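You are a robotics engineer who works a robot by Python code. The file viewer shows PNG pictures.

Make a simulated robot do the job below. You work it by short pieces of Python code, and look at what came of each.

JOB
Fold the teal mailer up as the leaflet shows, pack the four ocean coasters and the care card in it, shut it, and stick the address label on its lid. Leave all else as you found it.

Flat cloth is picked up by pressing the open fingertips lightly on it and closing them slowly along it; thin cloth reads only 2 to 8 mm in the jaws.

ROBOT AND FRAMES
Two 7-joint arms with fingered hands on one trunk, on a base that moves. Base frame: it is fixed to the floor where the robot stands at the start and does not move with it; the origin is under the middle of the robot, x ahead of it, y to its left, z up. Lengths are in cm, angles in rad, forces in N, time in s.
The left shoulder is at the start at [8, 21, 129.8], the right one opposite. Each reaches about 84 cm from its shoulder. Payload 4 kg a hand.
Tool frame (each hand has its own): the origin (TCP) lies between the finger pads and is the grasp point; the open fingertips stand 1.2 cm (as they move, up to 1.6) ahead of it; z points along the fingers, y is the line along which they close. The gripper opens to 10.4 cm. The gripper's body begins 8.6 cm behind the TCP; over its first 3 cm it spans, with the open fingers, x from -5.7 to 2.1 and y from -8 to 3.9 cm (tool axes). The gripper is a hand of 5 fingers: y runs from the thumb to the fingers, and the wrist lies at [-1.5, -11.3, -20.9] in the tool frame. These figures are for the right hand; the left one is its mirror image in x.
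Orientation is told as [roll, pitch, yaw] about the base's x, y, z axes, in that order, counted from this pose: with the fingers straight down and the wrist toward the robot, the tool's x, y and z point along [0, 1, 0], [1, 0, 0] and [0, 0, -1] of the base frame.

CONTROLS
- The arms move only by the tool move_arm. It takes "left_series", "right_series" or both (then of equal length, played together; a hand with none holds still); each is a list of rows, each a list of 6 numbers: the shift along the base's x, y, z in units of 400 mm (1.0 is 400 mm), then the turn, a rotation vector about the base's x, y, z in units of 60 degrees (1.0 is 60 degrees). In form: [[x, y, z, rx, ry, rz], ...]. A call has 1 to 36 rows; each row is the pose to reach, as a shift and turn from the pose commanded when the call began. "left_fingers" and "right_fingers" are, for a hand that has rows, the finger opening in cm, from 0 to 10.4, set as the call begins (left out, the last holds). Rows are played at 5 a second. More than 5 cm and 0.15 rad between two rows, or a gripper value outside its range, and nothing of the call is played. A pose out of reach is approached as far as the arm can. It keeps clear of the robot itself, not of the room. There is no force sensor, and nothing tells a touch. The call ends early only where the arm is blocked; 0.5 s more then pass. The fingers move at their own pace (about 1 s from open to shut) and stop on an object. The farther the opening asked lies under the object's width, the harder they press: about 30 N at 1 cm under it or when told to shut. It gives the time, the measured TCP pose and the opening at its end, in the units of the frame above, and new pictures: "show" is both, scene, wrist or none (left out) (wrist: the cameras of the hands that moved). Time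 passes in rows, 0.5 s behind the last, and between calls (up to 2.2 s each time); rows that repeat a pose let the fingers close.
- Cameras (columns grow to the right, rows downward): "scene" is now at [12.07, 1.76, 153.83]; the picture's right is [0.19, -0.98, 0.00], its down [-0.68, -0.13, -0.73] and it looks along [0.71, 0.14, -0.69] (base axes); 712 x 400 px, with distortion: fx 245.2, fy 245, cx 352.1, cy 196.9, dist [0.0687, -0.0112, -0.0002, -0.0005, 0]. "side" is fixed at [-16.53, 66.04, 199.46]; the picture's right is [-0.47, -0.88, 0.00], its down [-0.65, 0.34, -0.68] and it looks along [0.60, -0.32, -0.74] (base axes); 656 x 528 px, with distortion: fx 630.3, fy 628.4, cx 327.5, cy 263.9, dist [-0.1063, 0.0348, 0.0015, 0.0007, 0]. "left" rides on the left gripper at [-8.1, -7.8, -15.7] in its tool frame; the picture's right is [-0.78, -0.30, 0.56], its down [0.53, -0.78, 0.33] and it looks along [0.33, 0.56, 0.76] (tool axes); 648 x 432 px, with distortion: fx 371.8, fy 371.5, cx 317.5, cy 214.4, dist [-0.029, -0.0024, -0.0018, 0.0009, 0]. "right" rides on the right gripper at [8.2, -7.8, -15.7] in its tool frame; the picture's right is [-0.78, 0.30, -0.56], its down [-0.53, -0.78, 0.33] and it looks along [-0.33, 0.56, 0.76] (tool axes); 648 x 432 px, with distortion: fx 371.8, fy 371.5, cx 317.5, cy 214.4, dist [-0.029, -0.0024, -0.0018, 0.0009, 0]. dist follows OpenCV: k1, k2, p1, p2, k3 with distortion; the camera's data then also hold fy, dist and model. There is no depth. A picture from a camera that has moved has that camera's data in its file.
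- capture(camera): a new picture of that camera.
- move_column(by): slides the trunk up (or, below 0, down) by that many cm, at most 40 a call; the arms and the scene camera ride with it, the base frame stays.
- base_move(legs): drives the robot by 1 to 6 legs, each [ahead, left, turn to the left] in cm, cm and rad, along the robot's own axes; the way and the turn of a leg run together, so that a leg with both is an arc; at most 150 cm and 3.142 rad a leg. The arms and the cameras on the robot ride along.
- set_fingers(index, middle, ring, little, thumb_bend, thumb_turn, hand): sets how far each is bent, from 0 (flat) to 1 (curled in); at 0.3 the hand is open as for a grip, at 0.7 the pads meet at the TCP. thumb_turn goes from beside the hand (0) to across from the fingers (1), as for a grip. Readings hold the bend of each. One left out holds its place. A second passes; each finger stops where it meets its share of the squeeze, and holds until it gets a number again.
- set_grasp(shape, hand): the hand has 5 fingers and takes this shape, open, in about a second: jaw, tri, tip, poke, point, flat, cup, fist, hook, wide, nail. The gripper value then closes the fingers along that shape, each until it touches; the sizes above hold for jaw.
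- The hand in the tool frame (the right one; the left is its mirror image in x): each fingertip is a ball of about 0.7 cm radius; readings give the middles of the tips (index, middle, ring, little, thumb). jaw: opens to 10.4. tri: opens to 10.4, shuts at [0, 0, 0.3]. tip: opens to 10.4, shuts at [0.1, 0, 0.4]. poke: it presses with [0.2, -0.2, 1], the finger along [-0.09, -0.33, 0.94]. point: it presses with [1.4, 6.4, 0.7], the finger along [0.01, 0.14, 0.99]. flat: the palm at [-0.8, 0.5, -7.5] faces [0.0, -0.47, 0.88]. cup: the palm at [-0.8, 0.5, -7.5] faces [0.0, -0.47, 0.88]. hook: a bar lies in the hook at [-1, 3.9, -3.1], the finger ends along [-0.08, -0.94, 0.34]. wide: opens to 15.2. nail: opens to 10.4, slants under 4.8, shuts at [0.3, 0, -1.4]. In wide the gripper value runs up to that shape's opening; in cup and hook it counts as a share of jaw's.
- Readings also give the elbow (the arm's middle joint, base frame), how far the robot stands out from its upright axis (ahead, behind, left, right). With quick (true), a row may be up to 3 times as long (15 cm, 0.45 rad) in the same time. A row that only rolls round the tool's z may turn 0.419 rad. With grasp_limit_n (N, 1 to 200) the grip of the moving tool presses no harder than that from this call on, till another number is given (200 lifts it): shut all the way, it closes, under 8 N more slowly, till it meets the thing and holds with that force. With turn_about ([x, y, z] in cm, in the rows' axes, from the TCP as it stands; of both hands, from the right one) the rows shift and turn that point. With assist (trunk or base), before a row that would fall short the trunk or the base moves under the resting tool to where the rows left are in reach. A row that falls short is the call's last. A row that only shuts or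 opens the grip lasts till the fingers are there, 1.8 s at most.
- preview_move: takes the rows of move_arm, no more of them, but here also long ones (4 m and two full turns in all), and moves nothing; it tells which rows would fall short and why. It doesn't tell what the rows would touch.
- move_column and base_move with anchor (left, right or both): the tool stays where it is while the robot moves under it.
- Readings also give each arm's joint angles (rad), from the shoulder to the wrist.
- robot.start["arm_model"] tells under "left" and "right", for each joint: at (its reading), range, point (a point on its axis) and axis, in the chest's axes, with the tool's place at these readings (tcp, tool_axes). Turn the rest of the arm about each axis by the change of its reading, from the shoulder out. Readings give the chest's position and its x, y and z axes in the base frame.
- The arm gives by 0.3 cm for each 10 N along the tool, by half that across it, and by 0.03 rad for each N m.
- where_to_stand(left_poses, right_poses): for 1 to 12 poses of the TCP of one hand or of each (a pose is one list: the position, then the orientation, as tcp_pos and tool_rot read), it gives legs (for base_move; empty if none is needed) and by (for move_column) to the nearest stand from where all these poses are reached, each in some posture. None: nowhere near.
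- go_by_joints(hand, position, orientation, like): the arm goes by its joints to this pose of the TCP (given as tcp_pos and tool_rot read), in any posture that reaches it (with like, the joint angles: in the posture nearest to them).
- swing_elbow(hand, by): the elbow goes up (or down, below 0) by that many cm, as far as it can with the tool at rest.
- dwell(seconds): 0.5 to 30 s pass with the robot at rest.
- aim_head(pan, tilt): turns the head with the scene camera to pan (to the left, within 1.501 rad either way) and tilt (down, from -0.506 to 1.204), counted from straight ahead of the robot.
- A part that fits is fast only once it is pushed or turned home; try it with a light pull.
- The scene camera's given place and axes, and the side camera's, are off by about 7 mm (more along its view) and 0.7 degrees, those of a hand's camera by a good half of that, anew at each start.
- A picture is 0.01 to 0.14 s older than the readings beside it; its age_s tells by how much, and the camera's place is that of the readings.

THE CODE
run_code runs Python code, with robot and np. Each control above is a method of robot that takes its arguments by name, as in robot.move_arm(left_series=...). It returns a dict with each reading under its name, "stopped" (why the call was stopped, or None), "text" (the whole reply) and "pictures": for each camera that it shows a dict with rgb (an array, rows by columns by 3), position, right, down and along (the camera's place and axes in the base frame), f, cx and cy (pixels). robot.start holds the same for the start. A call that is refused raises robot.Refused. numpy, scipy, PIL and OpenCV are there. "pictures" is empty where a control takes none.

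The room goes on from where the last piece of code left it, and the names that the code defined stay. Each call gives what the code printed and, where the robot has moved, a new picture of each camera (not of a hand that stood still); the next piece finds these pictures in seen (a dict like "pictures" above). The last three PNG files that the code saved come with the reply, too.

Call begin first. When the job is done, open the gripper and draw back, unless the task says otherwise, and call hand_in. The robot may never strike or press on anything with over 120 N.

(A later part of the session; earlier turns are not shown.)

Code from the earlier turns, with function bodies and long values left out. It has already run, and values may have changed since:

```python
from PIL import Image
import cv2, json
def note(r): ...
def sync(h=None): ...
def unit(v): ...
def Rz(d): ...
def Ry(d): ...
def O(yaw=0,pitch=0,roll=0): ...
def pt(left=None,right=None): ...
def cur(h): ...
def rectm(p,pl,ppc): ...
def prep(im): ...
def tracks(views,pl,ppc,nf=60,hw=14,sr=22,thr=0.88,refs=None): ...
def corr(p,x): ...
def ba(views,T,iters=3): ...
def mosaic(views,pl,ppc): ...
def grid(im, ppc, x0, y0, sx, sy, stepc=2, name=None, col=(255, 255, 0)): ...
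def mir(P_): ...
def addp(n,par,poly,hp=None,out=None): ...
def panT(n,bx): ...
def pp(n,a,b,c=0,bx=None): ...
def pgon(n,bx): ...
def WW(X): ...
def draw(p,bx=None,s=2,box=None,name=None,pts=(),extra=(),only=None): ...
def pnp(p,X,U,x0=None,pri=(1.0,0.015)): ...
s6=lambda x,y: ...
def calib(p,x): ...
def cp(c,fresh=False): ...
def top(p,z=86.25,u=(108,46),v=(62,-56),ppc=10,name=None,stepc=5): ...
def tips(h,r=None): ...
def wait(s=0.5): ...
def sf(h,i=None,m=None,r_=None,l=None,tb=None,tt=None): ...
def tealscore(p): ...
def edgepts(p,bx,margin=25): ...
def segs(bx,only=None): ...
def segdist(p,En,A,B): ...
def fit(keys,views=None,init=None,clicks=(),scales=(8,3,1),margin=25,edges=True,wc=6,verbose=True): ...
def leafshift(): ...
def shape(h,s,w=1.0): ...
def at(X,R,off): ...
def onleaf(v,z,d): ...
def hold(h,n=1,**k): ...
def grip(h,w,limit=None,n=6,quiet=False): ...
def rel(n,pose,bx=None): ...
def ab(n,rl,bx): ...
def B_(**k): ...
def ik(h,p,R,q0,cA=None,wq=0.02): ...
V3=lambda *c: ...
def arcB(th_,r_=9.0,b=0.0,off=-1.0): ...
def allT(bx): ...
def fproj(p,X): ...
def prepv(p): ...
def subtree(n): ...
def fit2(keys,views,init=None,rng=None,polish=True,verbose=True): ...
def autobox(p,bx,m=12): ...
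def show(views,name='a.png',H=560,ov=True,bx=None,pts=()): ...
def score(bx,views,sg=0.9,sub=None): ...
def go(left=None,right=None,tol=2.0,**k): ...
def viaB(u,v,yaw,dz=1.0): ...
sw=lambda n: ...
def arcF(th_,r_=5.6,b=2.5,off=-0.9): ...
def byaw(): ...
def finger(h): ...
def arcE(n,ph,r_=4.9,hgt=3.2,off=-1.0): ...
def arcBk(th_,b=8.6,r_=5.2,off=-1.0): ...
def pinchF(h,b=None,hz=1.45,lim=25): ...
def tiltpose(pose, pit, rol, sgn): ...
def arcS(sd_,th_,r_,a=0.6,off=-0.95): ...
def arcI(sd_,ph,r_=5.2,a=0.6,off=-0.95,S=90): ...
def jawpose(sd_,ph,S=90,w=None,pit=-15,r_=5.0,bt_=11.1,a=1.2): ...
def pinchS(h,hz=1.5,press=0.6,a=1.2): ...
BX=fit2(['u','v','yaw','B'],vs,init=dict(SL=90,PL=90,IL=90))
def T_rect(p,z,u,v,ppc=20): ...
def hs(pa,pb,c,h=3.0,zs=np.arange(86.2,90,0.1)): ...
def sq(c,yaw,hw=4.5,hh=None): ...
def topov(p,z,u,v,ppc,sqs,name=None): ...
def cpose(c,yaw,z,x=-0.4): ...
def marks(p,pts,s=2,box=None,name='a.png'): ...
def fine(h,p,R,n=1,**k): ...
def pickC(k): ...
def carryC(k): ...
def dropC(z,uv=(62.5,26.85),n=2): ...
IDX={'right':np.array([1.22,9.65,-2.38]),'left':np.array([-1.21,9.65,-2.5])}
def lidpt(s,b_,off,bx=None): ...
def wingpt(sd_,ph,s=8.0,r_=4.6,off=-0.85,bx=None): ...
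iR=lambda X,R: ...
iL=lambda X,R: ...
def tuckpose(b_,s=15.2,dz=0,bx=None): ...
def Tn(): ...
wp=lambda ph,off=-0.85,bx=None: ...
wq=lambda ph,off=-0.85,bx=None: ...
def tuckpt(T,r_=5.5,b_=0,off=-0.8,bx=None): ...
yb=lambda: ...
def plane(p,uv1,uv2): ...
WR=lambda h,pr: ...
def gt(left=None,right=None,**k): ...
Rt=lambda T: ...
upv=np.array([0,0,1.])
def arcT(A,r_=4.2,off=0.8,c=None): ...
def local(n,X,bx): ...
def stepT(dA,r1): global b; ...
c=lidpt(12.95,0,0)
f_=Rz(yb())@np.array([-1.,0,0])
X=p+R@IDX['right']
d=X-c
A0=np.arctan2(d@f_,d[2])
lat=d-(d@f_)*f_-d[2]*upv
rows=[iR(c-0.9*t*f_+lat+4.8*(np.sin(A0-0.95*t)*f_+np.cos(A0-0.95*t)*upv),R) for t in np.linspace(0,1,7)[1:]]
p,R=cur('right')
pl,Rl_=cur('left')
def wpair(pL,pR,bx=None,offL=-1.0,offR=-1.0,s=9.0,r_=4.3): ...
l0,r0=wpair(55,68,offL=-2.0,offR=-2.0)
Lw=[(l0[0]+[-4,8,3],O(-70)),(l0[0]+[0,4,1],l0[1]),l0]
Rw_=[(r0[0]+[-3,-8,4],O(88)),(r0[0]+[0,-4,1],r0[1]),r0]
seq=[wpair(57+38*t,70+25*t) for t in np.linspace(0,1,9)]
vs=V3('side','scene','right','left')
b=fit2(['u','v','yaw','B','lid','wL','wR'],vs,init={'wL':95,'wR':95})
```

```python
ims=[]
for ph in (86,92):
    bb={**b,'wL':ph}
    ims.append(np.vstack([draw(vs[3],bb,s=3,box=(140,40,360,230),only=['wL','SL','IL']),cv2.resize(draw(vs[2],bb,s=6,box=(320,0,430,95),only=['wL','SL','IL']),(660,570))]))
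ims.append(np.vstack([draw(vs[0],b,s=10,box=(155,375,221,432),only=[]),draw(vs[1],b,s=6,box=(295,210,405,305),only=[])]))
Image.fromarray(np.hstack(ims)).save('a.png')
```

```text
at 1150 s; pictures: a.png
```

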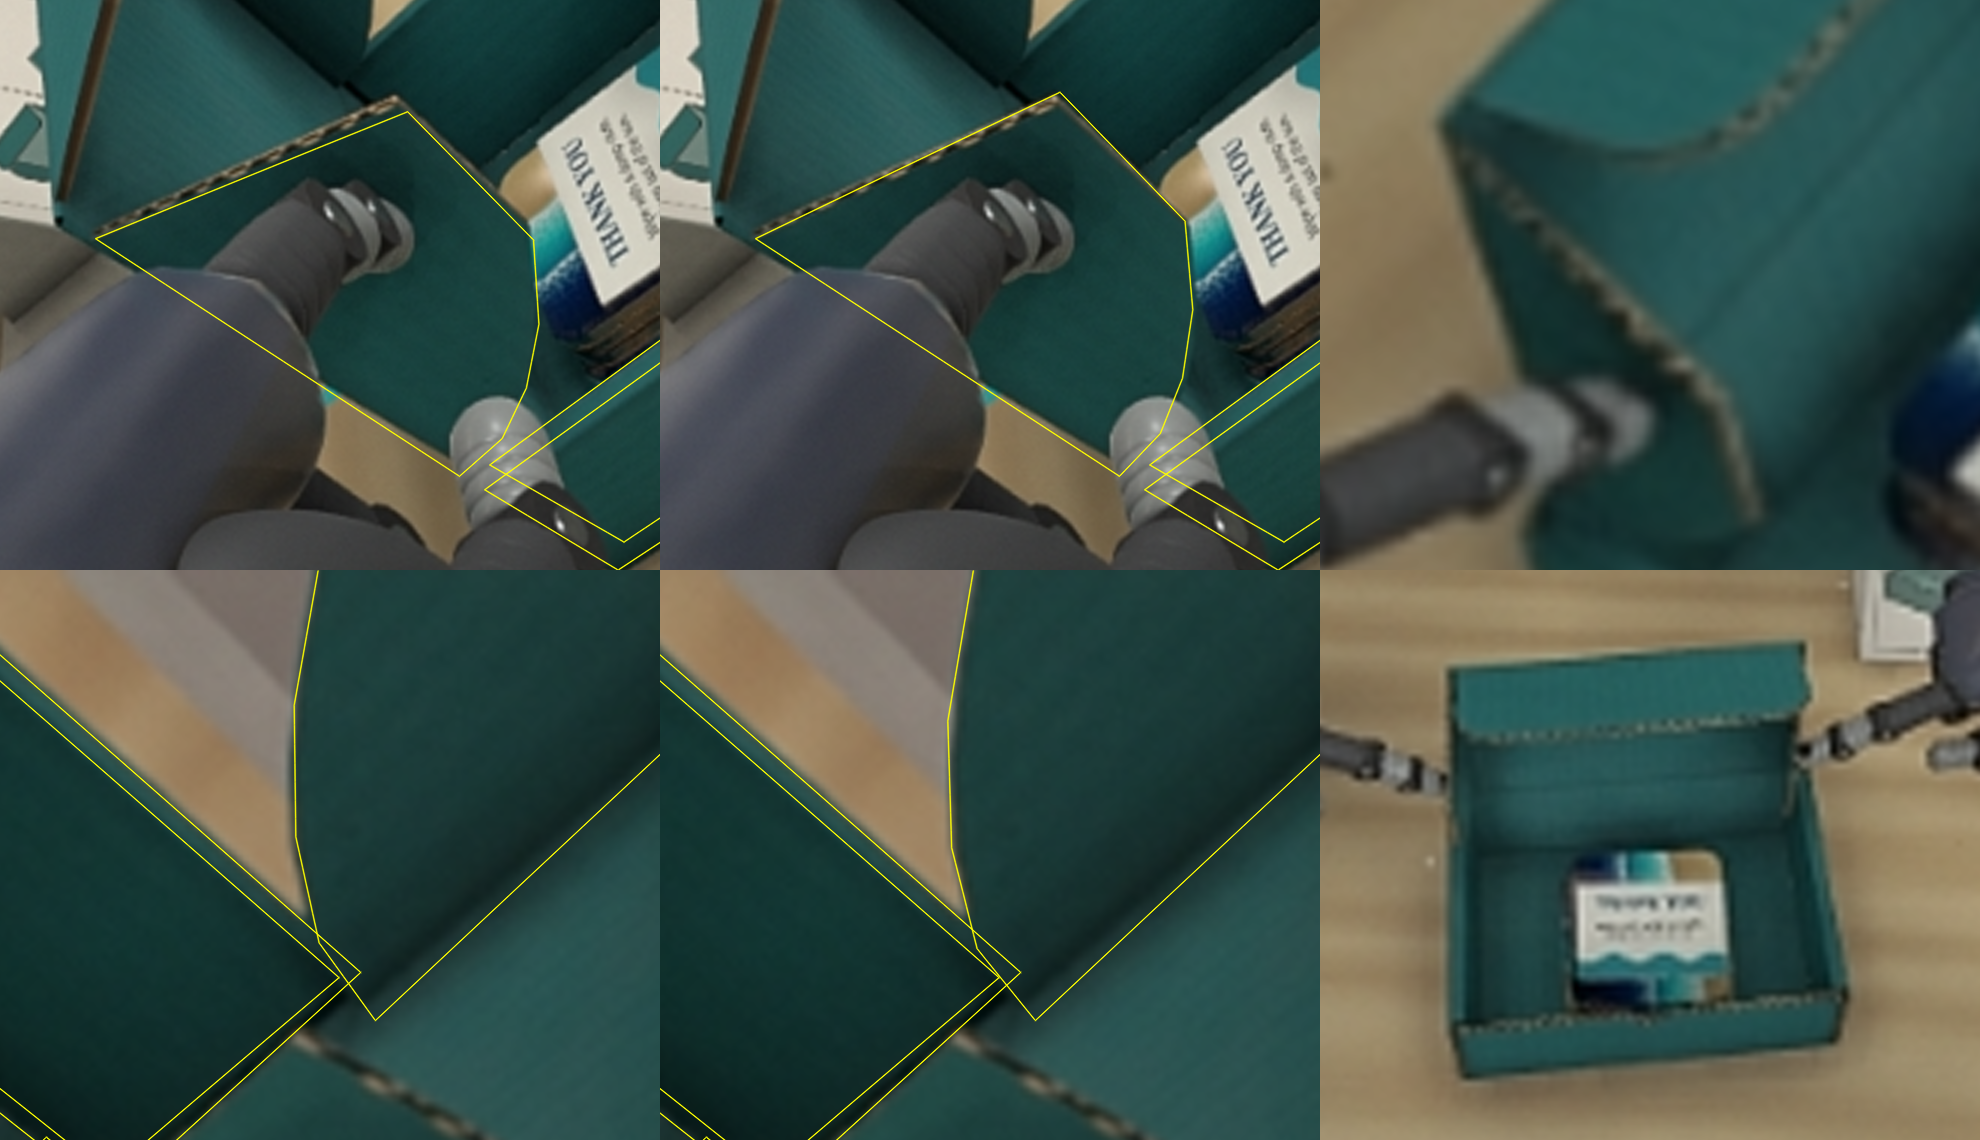

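```python
BX.update(b);BX['wL']=90
pl,Rl_=cur('left');pr,Rr_=cur('right')
qL=local('lid',pl+Rl_@IDX['left'],BX);qR=local('lid',pr+Rr_@IDX['right'],BX);print(qL,qR)
def drag(b1,n=10,dL=0,dR=0):
    L_=[];R_=[]
    for t in np.linspace(0,1,n+1)[1:]:
        bb=B_(**{k:BX[k]+t*(v-BX[k]) for k,v in b1.items()});dy=Rz(bb['yaw']-BX['yaw'])
        L_.append(iL(pp('lid',qL[0],qL[1]+t*dL,qL[2],bb),dy@Rl_));R_.append(iR(pp('lid',qR[0],qR[1]+t*dR,qR[2],bb),dy@Rr_))
    return L_,R_
L_,R_=drag(dict(lid=32,B=88,yaw=-178),dL=0.15)
pt(left=L_,right=R_)
gt(left=L_,right=R_,step=0.6)
vs=V3('side','scene','right','left')
b=fit2(['u','v','yaw','B','lid','T'],vs,init=dict(lid=31,B=88,yaw=-178))
show([vs[0],vs[2],vs[3]],bx=b,H=460)
print(local('lid',tips('left')[0],b),local('lid',tips('right')[0],b))
```

```text
[-22.63 -10.23   4.51] [-22.64   9.51   4.61]
every row is in reach
left fingertips at the last pose, as now bent (base frame): [[42.1, 61.3, 98.4], [38.6, 70.7, 102.1], [39.9, 71.6, 102.6], [40.9, 72.2, 103.1], [37.9, 66.2, 99.2]]
right fingertips at the last pose, as now bent (base frame): [[51.0, 43.7, 99.3], [56.8, 34.7, 102.1], [58.3, 35.1, 102.7], [59.3, 35.7, 103.1], [52.6, 37.0, 99.1]]
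  left tcpT [64.46 46.44 96.4 ] err [ 0.14 -0.06  0.06] rerr° [-0.2 -0.1  0.3] w 5.12 q [ 0.67  0.5  -0.71  1.09  0.97 -1.51 -1.64] elbT [ 35.  57. 118.]
  right tcpT [65.15  7.59 96.48] err [-0.03  0.02  0.06] rerr° [0.1 0.1 0.3] w 5.01 q [ 0.73  0.6  -0.94  1.03  1.13 -1.44 -1.61] elbT [ 37.  -6. 120.]
{'u': 65.92, 'v': 26.5, 'yaw': -177.16, 'B': 73.9, 'lid': 19.88, 'T': 75.14} score 479
side box (146, 299, 308, 489) scale 2.42 x0 0
right box (0, 0, 648, 432) scale 1.06 x0 396
left box (0, 0, 648, 432) scale 1.06 x0 1090
[-20.11 -10.53  10.08] [-20.35   9.2   10.74]
at 1156 s; pictures: scene, right, left, side, a.png
```

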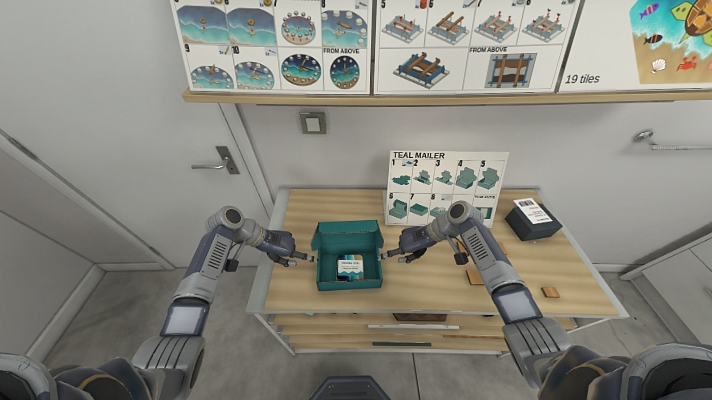

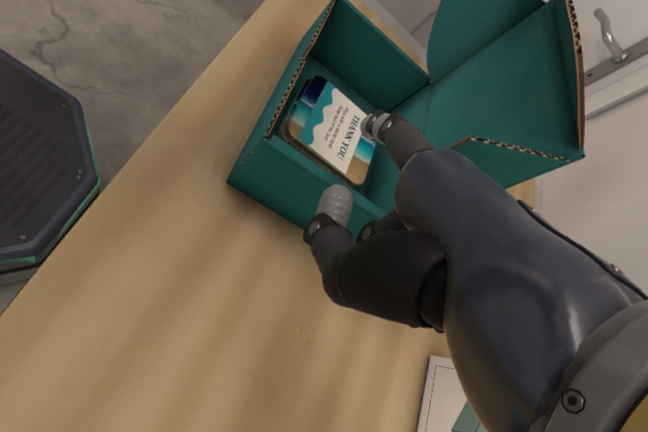

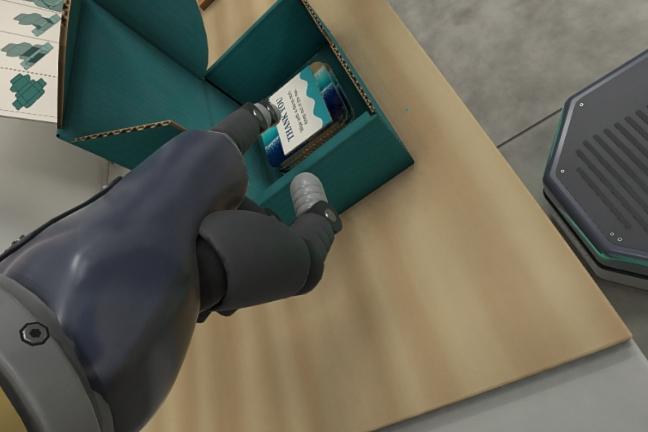

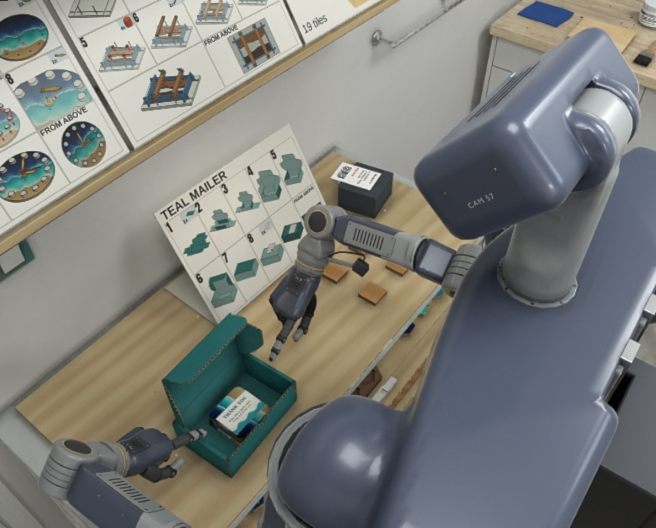

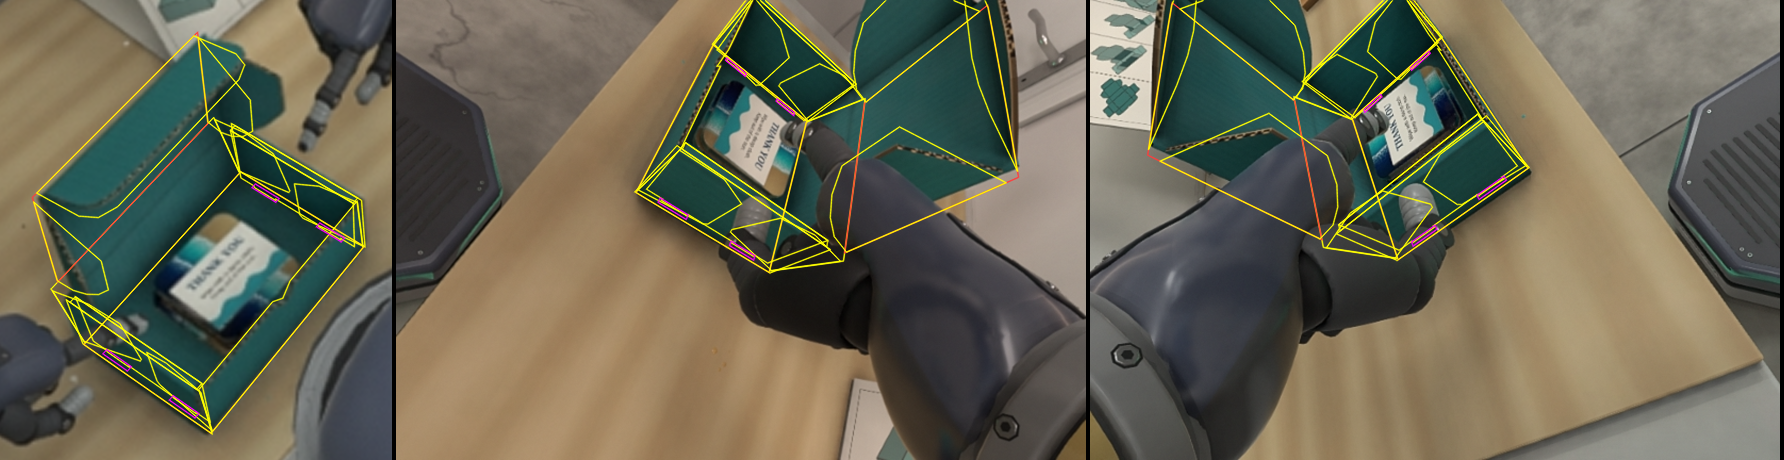

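```python
pl,Rl_=cur('left');pr,Rr_=cur('right')
gt(left=[(pl+[-1,7,3],Rl_)],right=[(pr+[-1,-7,3],Rr_)],step=2)
vs=V3('side','scene','right','left')
b=fit2(['u','v','yaw','B','lid','T','wL','wR'],vs,init=dict(u=65.5,v=26.6,lid=9,B=85,yaw=-177,T=65,wL=58,wR=72))
show([vs[0],vs[2],vs[3]],bx=b,H=460)
```

```text
left tcpT [63.5  53.33 99.42] err [ 0.18 -0.17  0.08] rerr° [-0.3 -0.1  0.3] w 5.12 q [ 0.83  0.56 -0.71  1.12  1.   -1.67 -1.71] elbT [ 34.  60. 119.]
  right tcpT [64.14  0.64 99.3 ] err [-0.03  0.06 -0.12] rerr° [ 0.2  0.1 -0.1] w 5.01 q [ 0.89  0.66 -0.93  1.07  1.16 -1.58 -1.68] elbT [ 35.  -9. 120.]
{'u': 65.96, 'v': 26.57, 'yaw': -177.16, 'B': 84.86, 'lid': 7.2, 'T': 64.47, 'wL': 62.6, 'wR': 74.4} score 586
side box (149, 300, 307, 489) scale 2.43 x0 0
right box (0, 0, 648, 432) scale 1.06 x0 389
left box (0, 0, 648, 432) scale 1.06 x0 1083
at 1157 s; pictures: scene, right, left, side, a.png
```

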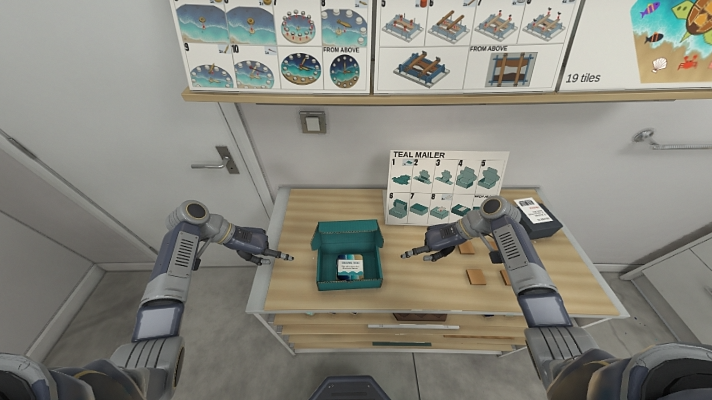

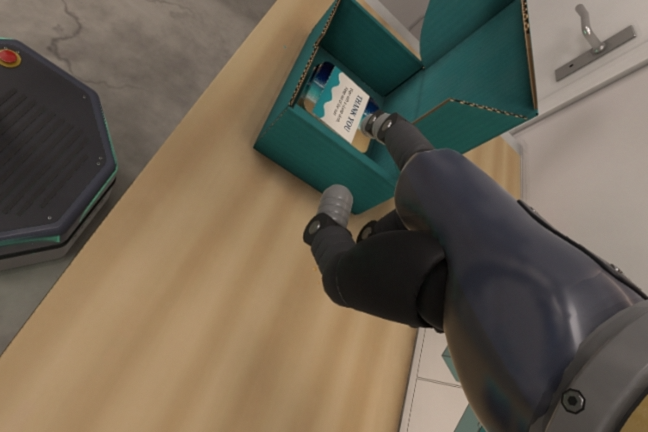

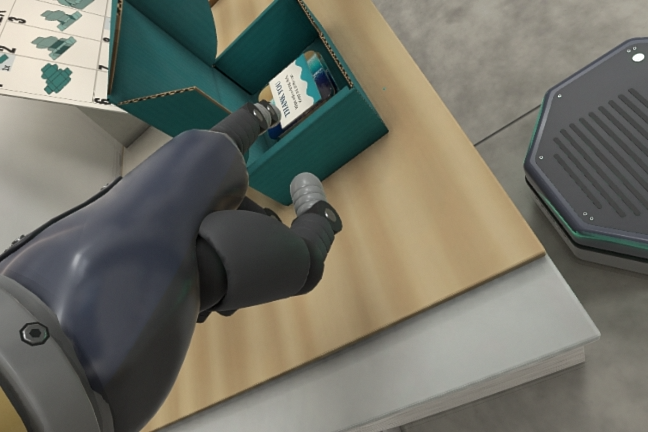

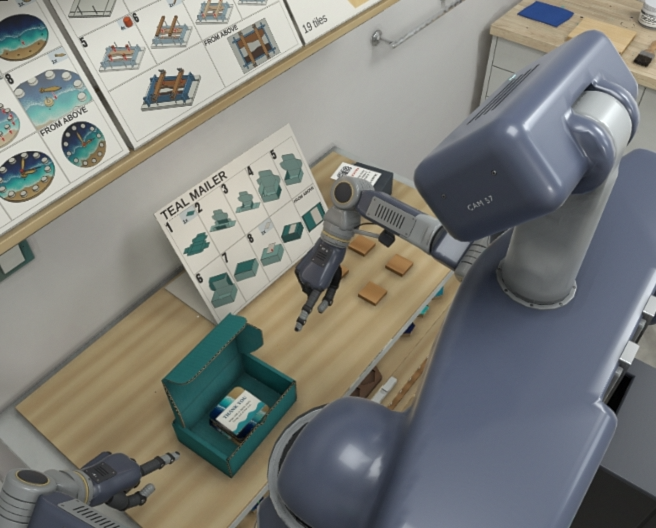

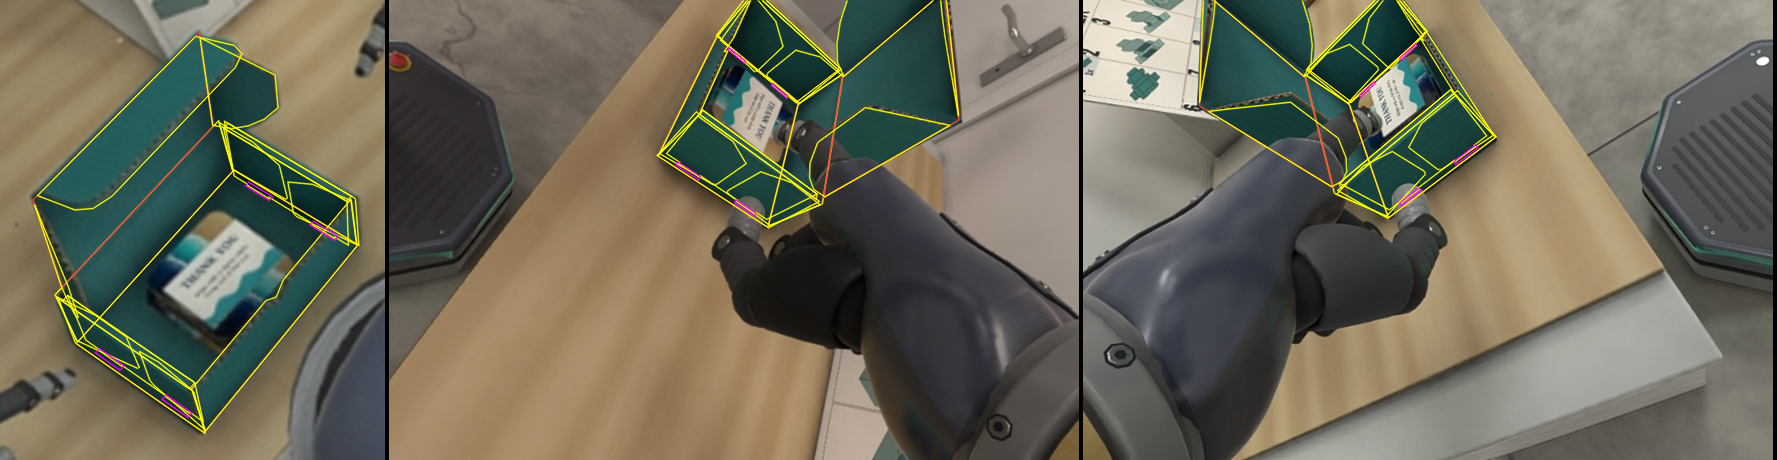

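```python
BX.update(b)
pl,Rl_=cur('left');pr,Rr_=cur('right')
gt(left=[(pl+[-2,3,14],Rl_)],right=[(pr+[-2,-3,14],Rr_)],step=3)
r=robot.move_column(by=-11);note(r);sync()
shape('left','tri');shape('right','tri')
def sidepose(h,bx,out=0.,lift=0.,bt=9.8,st=9.2,rt=4.3,bf=7.2,T=66):
    sg=1 if h=='right' else -1
    rho=np.radians(47.6);e=np.array([np.sin(rho),np.cos(rho)]);n=np.array([np.sin(np.radians(T)),-np.cos(np.radians(T))])
    cM=-0.82+0.87*e[1];sM=12.95+(0.82-n[1]*(cM+0.87*e[1]))/n[0]-0.87*e[0]
    up_=np.array([np.cos(rho),-np.sin(rho)])*lift
    Pt=pp('lid',-13.8-st-up_[0],sg*(bt+out),rt+up_[1],bx);Pf=pp('lid',-13.8-sM-up_[0],sg*(bf+out),cM+up_[1],bx)
    y=unit(Pf-Pt);m=-sg*panT('lid',bx)[0][:,1];z=unit(m-(m@y)*y);R=np.column_stack([np.cross(y,z),y,z])
    return ((Pt+Pf)/2-0.38*z,R),np.linalg.norm(Pf-Pt)
(pR,RR),dd=sidepose('right',BX);print(pR,RR,dd,WR('right',(pR,RR)))
gt(left=[cur('left')],right=[cur('right')],lf=dd-1.62,rf=dd-1.62,grasp_limit_n=200,quiet=True);r=wait(1.0)
print(r['left_fingertips'],r['right_fingertips'])
def both(**k): return sidepose('left',**k)[0],sidepose('right',**k)[0]
W0=[both(bx=BX,out=12,lift=1),both(bx=BX,out=4,lift=.6),both(bx=BX,out=0,lift=.3)]+[both(bx=B_(lid=t,B=88)) for t in (20,35,52)]
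print(cur('left'),cur('right'))
pt(left=[x[0] for x in W0],right=[x[1] for x in W0])
```

```text
left tcpT [ 61.36  56.52 113.36] err [0.03 0.02 0.02] rerr° [-0.2 -0.   0.3] w 5.12 q [ 1.    0.75 -0.8   1.42  1.25 -1.92 -1.43] elbT [ 35.  65. 122.]
  right tcpT [ 62.26  -2.38 113.38] err [ 0.09  0.05 -0.04] rerr° [ 0.2  0.1 -0.1] w 5.01 q [ 1.03  0.83 -0.92  1.38  1.34 -1.85 -1.42] elbT [ 35. -13. 124.]
[ 71.4   17.98 104.73] [[-0.7   0.64 -0.32]
 [-0.03  0.42  0.91]
 [ 0.71  0.65 -0.27]] 6.681109278250059 [ 72.    -5.67 102.06]
[[-0.75, 3.27, 0.34], [0.89, 3.2, 0.3], [2.46, -0.72, -5.5], [3.58, -0.84, -6.22], [-0.04, -3.34, 0.3]] [[0.8, 3.19, 0.47], [-0.9, 3.26, 0.44], [-2.5, -0.75, -5.5], [-3.65, -0.9, -6.28], [-0.01, -3.29, 0.23]]
(array([ 61.3 ,  56.56, 102.46]), array([[ 1.  ,  0.03,  0.  ],
       [ 0.03, -1.  , -0.  ],
       [ 0.  ,  0.  , -1.  ]])) (array([ 62.21,  -2.24, 102.35]), array([[-1.  ,  0.01, -0.  ],
       [ 0.01,  1.  ,  0.  ],
       [ 0.  ,  0.  , -1.  ]]))
right hand would fall short: row 1 (row 1: joint 4 at its end (1 is at the shoulder); short by 2.4 cm and 0.227 rad; another posture of the arm reaches the last pose; with assist the robot looks for a place from which the rows are in reach)
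left fingertips at the last pose, as now bent (base frame): [[41.3, 56.9, 102.0], [42.8, 57.7, 102.0], [41.0, 64.6, 100.8], [41.6, 65.7, 101.1], [41.0, 59.7, 96.1]]
right fingertips at the last pose, as now bent (base frame): [[48.1, 44.1, 102.0], [49.6, 44.9, 102.1], [54.3, 39.6, 100.9], [55.7, 39.5, 101.0], [50.3, 42.3, 96.1]]
at 1167 s; pictures: scene, right, left, side
```

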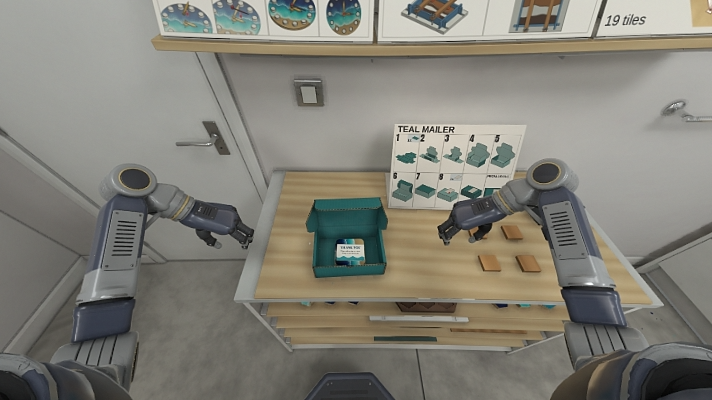

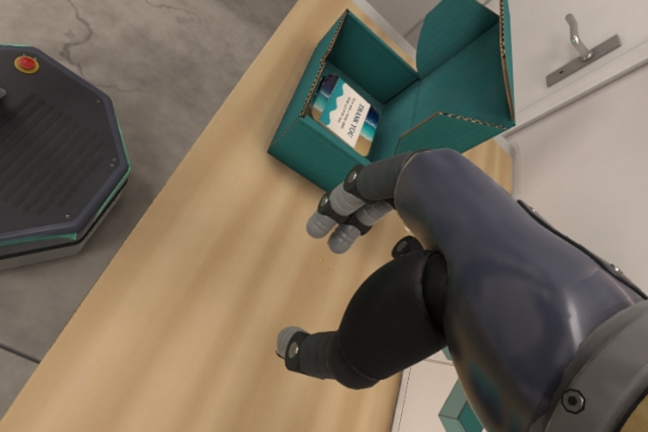

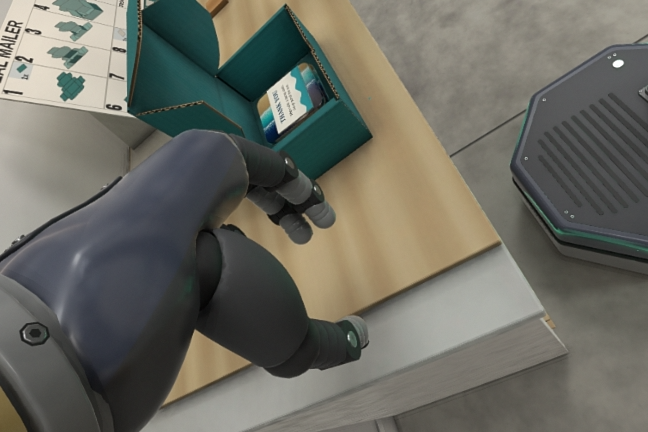

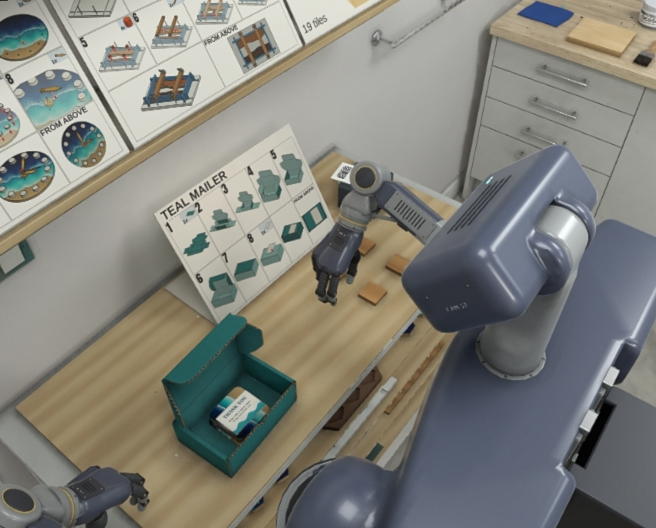

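```python
_sp=sidepose
def sidepose(h,bx,skew=18,**k):
    (p,R),d=_sp(h,bx,**k);mid=p+0.38*R[:,2];R=R@Ry(-skew if h=='right' else skew)
    return (mid-0.38*R[:,2],R),d
W0=[both(bx=BX,out=9,lift=1),both(bx=BX,out=4,lift=.6),both(bx=BX,out=0,lift=.3)]+[both(bx=B_(lid=t,B=88)) for t in (20,35,52)]
for x in W0: print(WR('left',x[0]).round(1),WR('right',x[1]).round(1))
pt(left=[x[0] for x in W0],right=[x[1] for x in W0])
```

```text
[ 64.3  67.5 107.3] [ 68.3 -14.3 107.3]
[ 64.2  62.5 107.1] [ 67.8  -9.4 107.1]
[ 64.2  58.5 106.8] [ 67.4  -5.4 106.8]
[ 60.3  58.3 104. ] [ 63.4  -5.6 104. ]
[ 57.9  58.2 100.8] [ 61.1  -5.7 100.8]
[56.3 58.1 96.6] [59.5 -5.8 96.6]
every row is in reach
left fingertips at the last pose, as now bent (base frame): [[41.4, 56.7, 101.9], [42.6, 57.9, 102.1], [39.0, 64.1, 100.9], [39.3, 65.3, 101.3], [41.0, 59.7, 96.0]]
right fingertips at the last pose, as now bent (base frame): [[48.0, 44.3, 101.9], [49.7, 44.7, 102.2], [52.8, 38.3, 101.0], [54.0, 37.8, 101.2], [50.3, 42.3, 96.1]]
at 1167 s; pictures: scene, side
```

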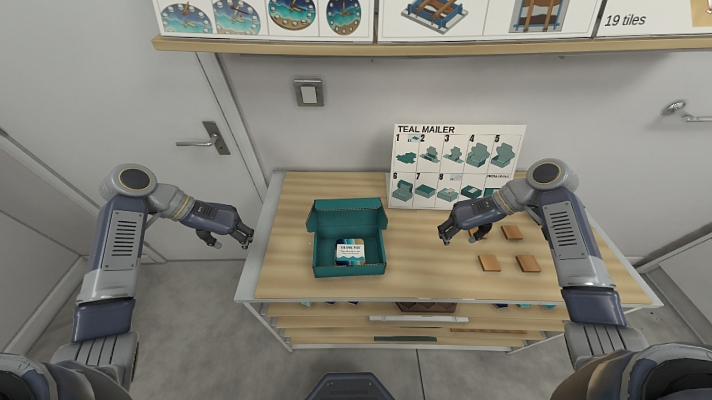

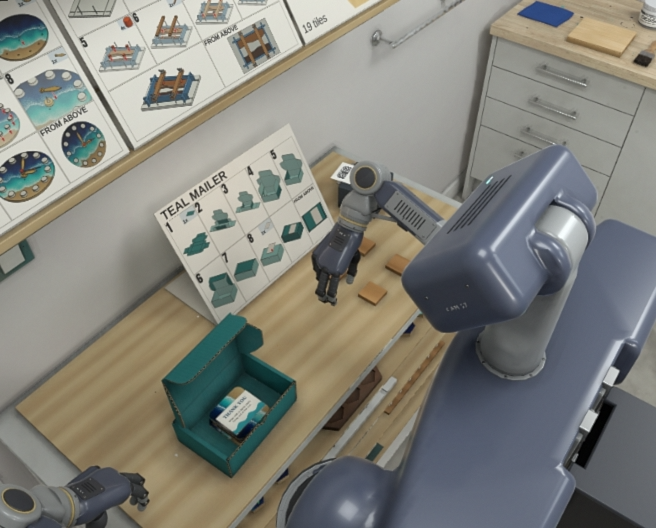

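```python
gt(left=[W0[0][0]],right=[W0[0][1]],step=2.5)
gt(left=[W0[1][0]],right=[W0[1][1]],step=1.5)
vs=V3('side','scene','right','left')
b=fit2(['u','v','yaw','B','lid','T'],vs)
show([vs[1],vs[2],vs[3]],bx=b,H=460)
for h in('left','right'): print(h,[local('lid',t,b) for t in np.array(tips(h))[[0,1,4]]])
```

```text
left tcpT [ 70.82  44.55 105.46] err [ 0.12 -0.11 -0.05] rerr° [ 0.2  0.1 -0.4] w 5.06 q [ 0.78  0.56 -0.56  1.    1.87 -1.47 -1.01] elbT [ 35.  59. 108.]
  right tcpT [ 72.66   9.09 105.35] err [ 0.2   0.06 -0.16] rerr° [0.1 0.3 0.1] w 4.95 q [ 0.7   0.72 -0.61  0.77  1.98 -1.53 -1.1 ] elbT [ 39.  -7. 110.]
  left tcpT [ 70.65  39.48 105.15] err [-0.01 -0.17 -0.07] rerr° [ 0.3  0.1 -0.4] w 5.06 q [ 0.71  0.49 -0.57  1.1   1.84 -1.37 -0.99] elbT [ 35.  57. 107.]
  right tcpT [ 71.94  14.06 105.19] err [ 0.01  0.04 -0.03] rerr° [-0.1  0.2  0.1] w 4.95 q [ 0.65  0.62 -0.62  0.92  1.94 -1.43 -1.05] elbT [ 38.  -5. 109.]
{'u': 65.94, 'v': 26.5, 'yaw': -177.01, 'B': 85.26, 'lid': 6.81, 'T': 60.28} score 555
scene box (291, 185, 399, 289) scale 4.42 x0 0
right box (0, 0, 648, 432) scale 1.06 x0 481
left box (0, 0, 648, 432) scale 1.06 x0 1175
left [array([-27.91, -10.91,  -0.15]), array([-26.88, -11.43,  -1.31]), array([-23.39, -13.78,   3.79])]
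right [array([-27.87,  10.85,  -0.04]), array([-26.88,  11.34,  -1.33]), array([-23.47,  13.82,   3.77])]
at 1171 s; pictures: scene, right, left, side, a.png
```

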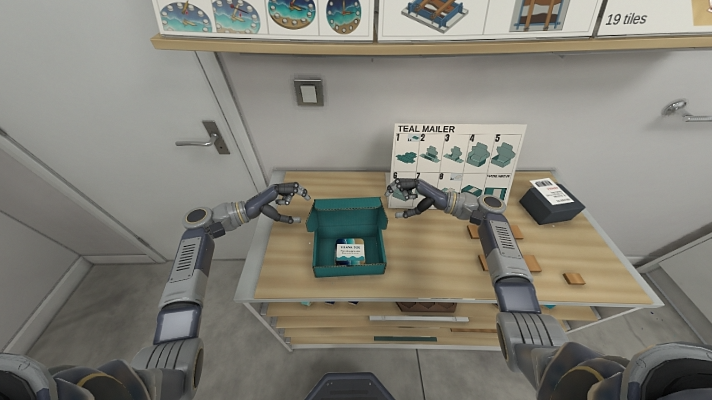

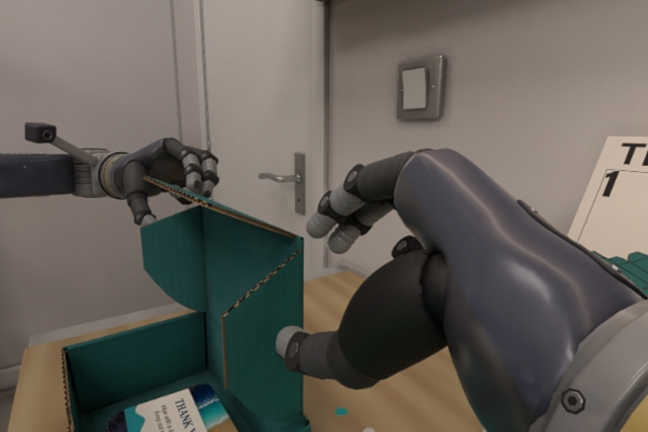

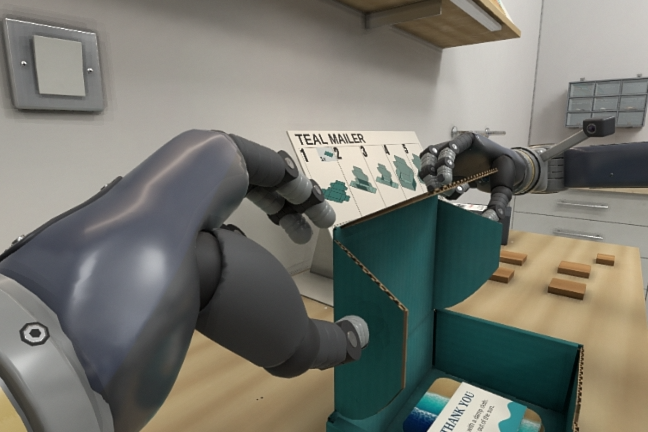

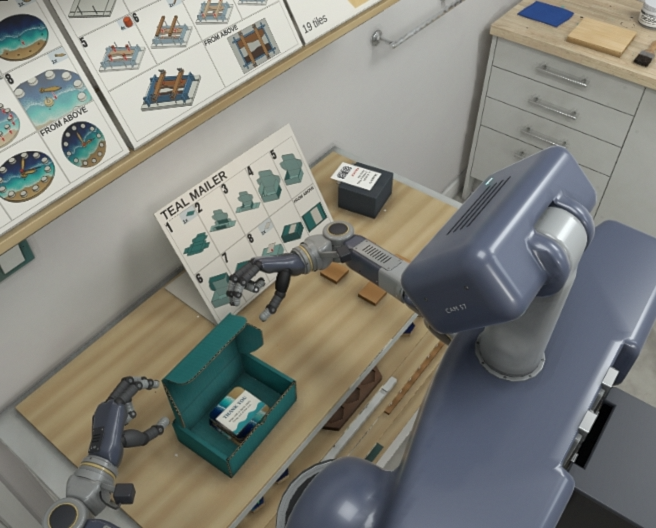

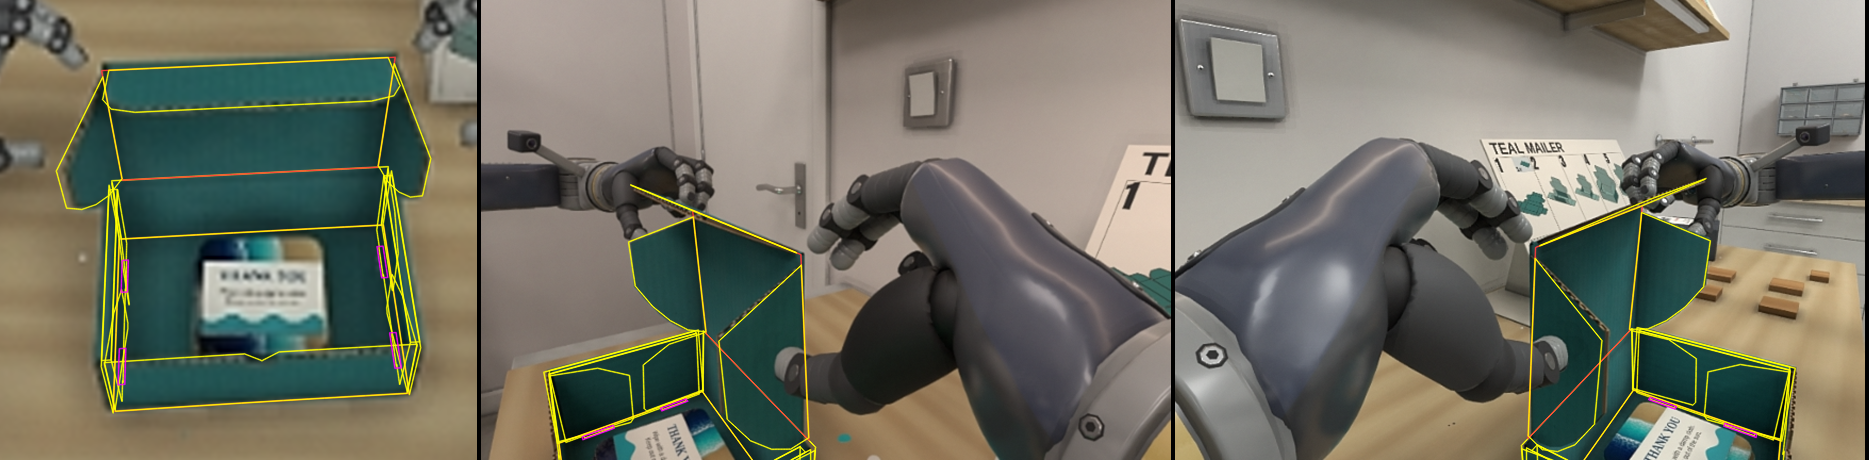

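```python
BX.update(b)
seq=[both(bx=BX,out=o,lift=.65) for o in (3,2,1.5,1,.5,0.05)]
gt(left=[x[0] for x in seq],right=[x[1] for x in seq],step=0.5)
wait(0.5)
def look(keys,init=None,views=(1,2,3),H=460):
    global vs,b
    vs=V3('side','scene','right','left')
    b=fit2(keys,vs,init=init or {})
    show([vs[i] for i in views],bx=b,H=H)
    for h in('left','right'): print(h,[local('lid',t,b).tolist() for t in np.array(tips(h))[[0,1,4]]])
look(['u','v','yaw','B','lid','T','wL','wR'],dict(wL=91,wR=99))
```

```text
left tcpT [ 70.99  35.69 105.17] err [ 0.19  0.05 -0.09] rerr° [-0.2  0.1 -0.1] w 5.18 q [ 0.64  0.45 -0.57  1.15  1.83 -1.27 -0.98] elbT [ 34.  55. 106.]
  right tcpT [ 71.65  17.85 105.28] err [-0.08 -0.05  0.02] rerr° [-0.2  0.2 -0.1] w 5.04 q [ 0.6   0.57 -0.62  1.    1.92 -1.34 -1.02] elbT [ 37.  -4. 108.]
{'u': 66.04, 'v': 26.47, 'yaw': -177.64, 'B': 84.87, 'lid': 7.2, 'T': 61.11, 'wL': 95.52, 'wR': 95.23} score 520
scene box (301, 185, 397, 289) scale 4.42 x0 0
right box (0, 0, 648, 432) scale 1.06 x0 428
left box (0, 0, 648, 432) scale 1.06 x0 1122
left [[-27.95, -7.26, -0.06], [-26.91, -7.8, -1.21], [-23.39, -9.98, 3.85]]
right [[-27.94, 6.96, -0.04], [-26.95, 7.43, -1.33], [-23.44, 9.92, 3.87]]
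at 1174 s; pictures: scene, right, left, side, a.png
```

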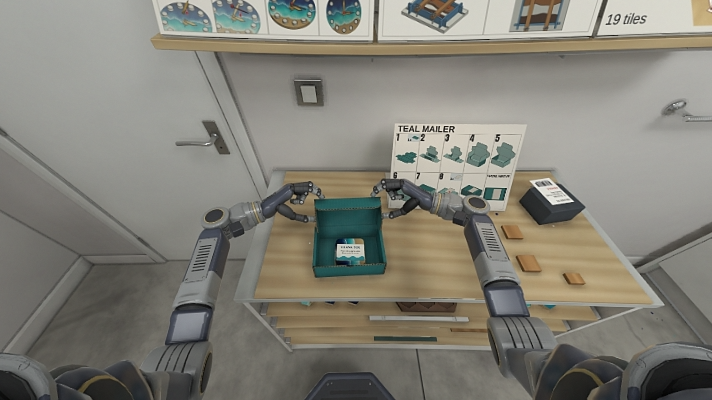

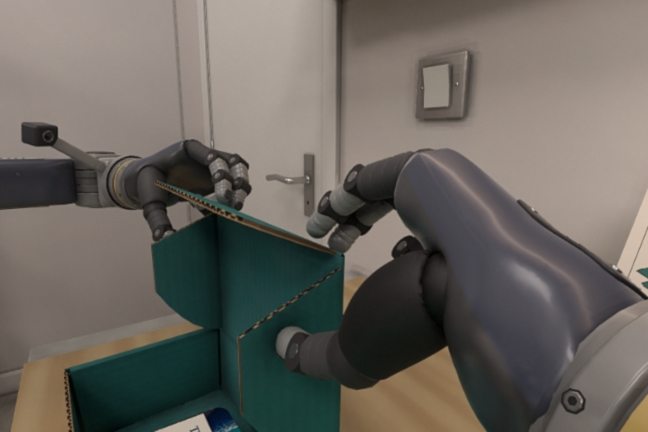

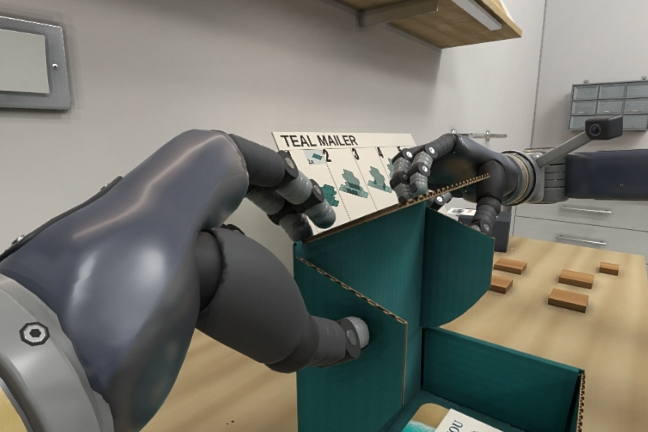

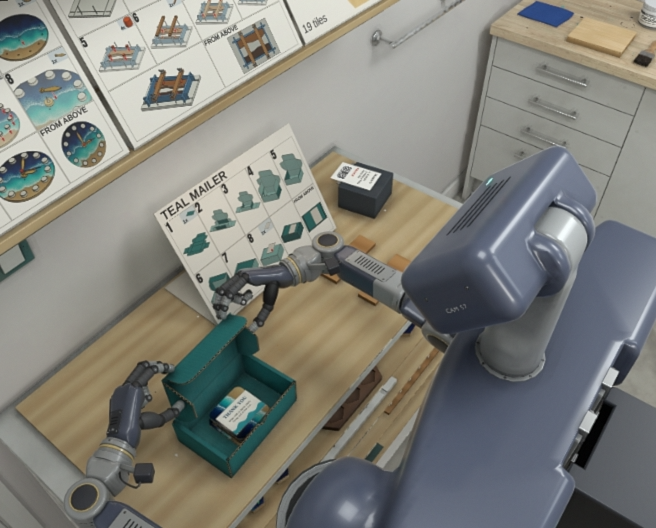

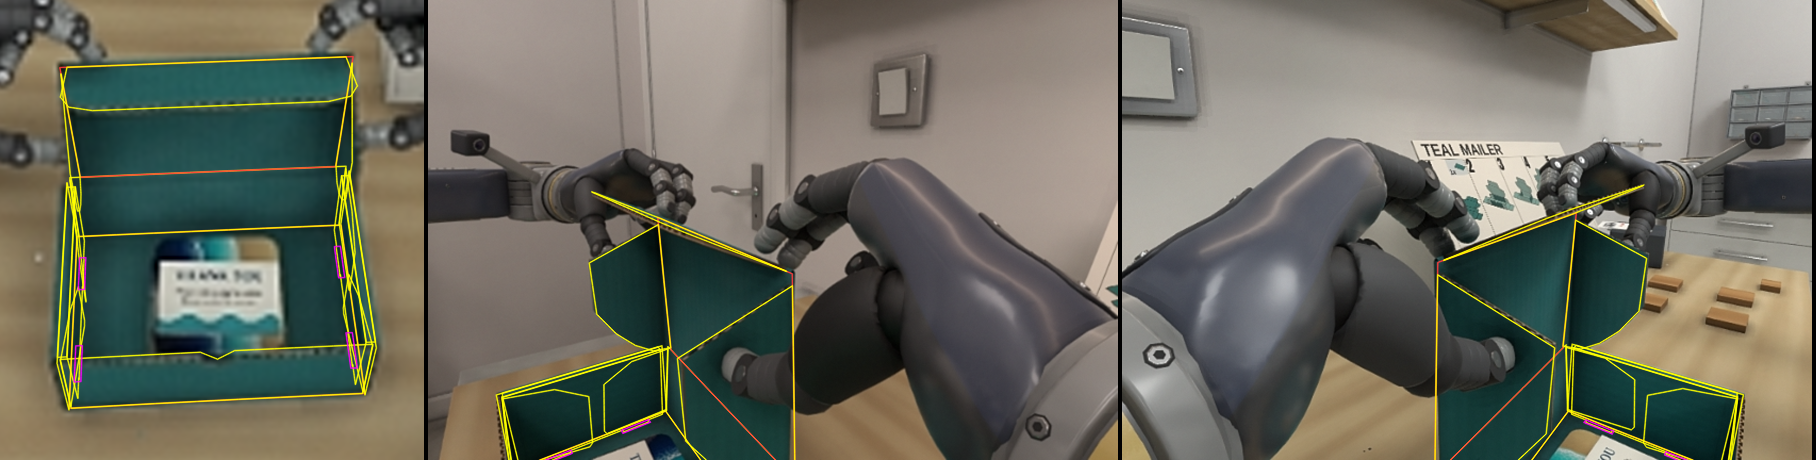

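```python
BX.update(b)
def swing(b1,n,l0,l1,out=0.05):
    seq=[]
    for t in np.linspace(0,1,n+1)[1:]:
        bb=B_(**{k:BX[k]+t*(v-BX[k]) for k,v in b1.items()});seq.append(both(bx=bb,out=out,lift=l0+(l1-l0)*min(1,3*t)))
    gt(left=[x[0] for x in seq],right=[x[1] for x in seq],step=0.6)
swing(dict(lid=27,B=89,yaw=-178.5),10,.65,.2)
look(['u','v','yaw','B','lid','T','wL','wR'],dict(lid=27,B=88,yaw=-178.5))
```

```text
left tcpT [ 65.74  35.33 103.11] err [-0.13 -0.02  0.05] rerr° [-0.1 -0.1 -0.3] w 5.11 q [ 0.68  0.28 -0.52  1.2   1.88 -1.44 -1.49] elbT [ 30.  53. 105.]
  right tcpT [ 66.36  17.53 103.12] err [ 0.02 -0.06  0.06] rerr° [-0.3  0.  -0.2] w 5.04 q [ 0.69  0.34 -0.56  1.13  1.92 -1.48 -1.49] elbT [ 32.  -0. 105.]
{'u': 65.81, 'v': 26.47, 'yaw': -177.28, 'B': 88.32, 'lid': 27.68, 'T': 61.43, 'wL': 95.13, 'wR': 94.08} score 442
scene box (301, 204, 397, 289) scale 5.41 x0 0
right box (0, 0, 648, 432) scale 1.06 x0 524
left box (0, 0, 648, 432) scale 1.06 x0 1218
left [[-27.8, -6.97, 0.2], [-26.68, -7.55, -1.12], [-23.08, -9.89, 4.02]]
right [[-27.86, 7.1, 0.3], [-26.71, 7.6, -1.01], [-23.23, 9.98, 4.25]]
at 1177 s; pictures: scene, right, left, side, a.png
```

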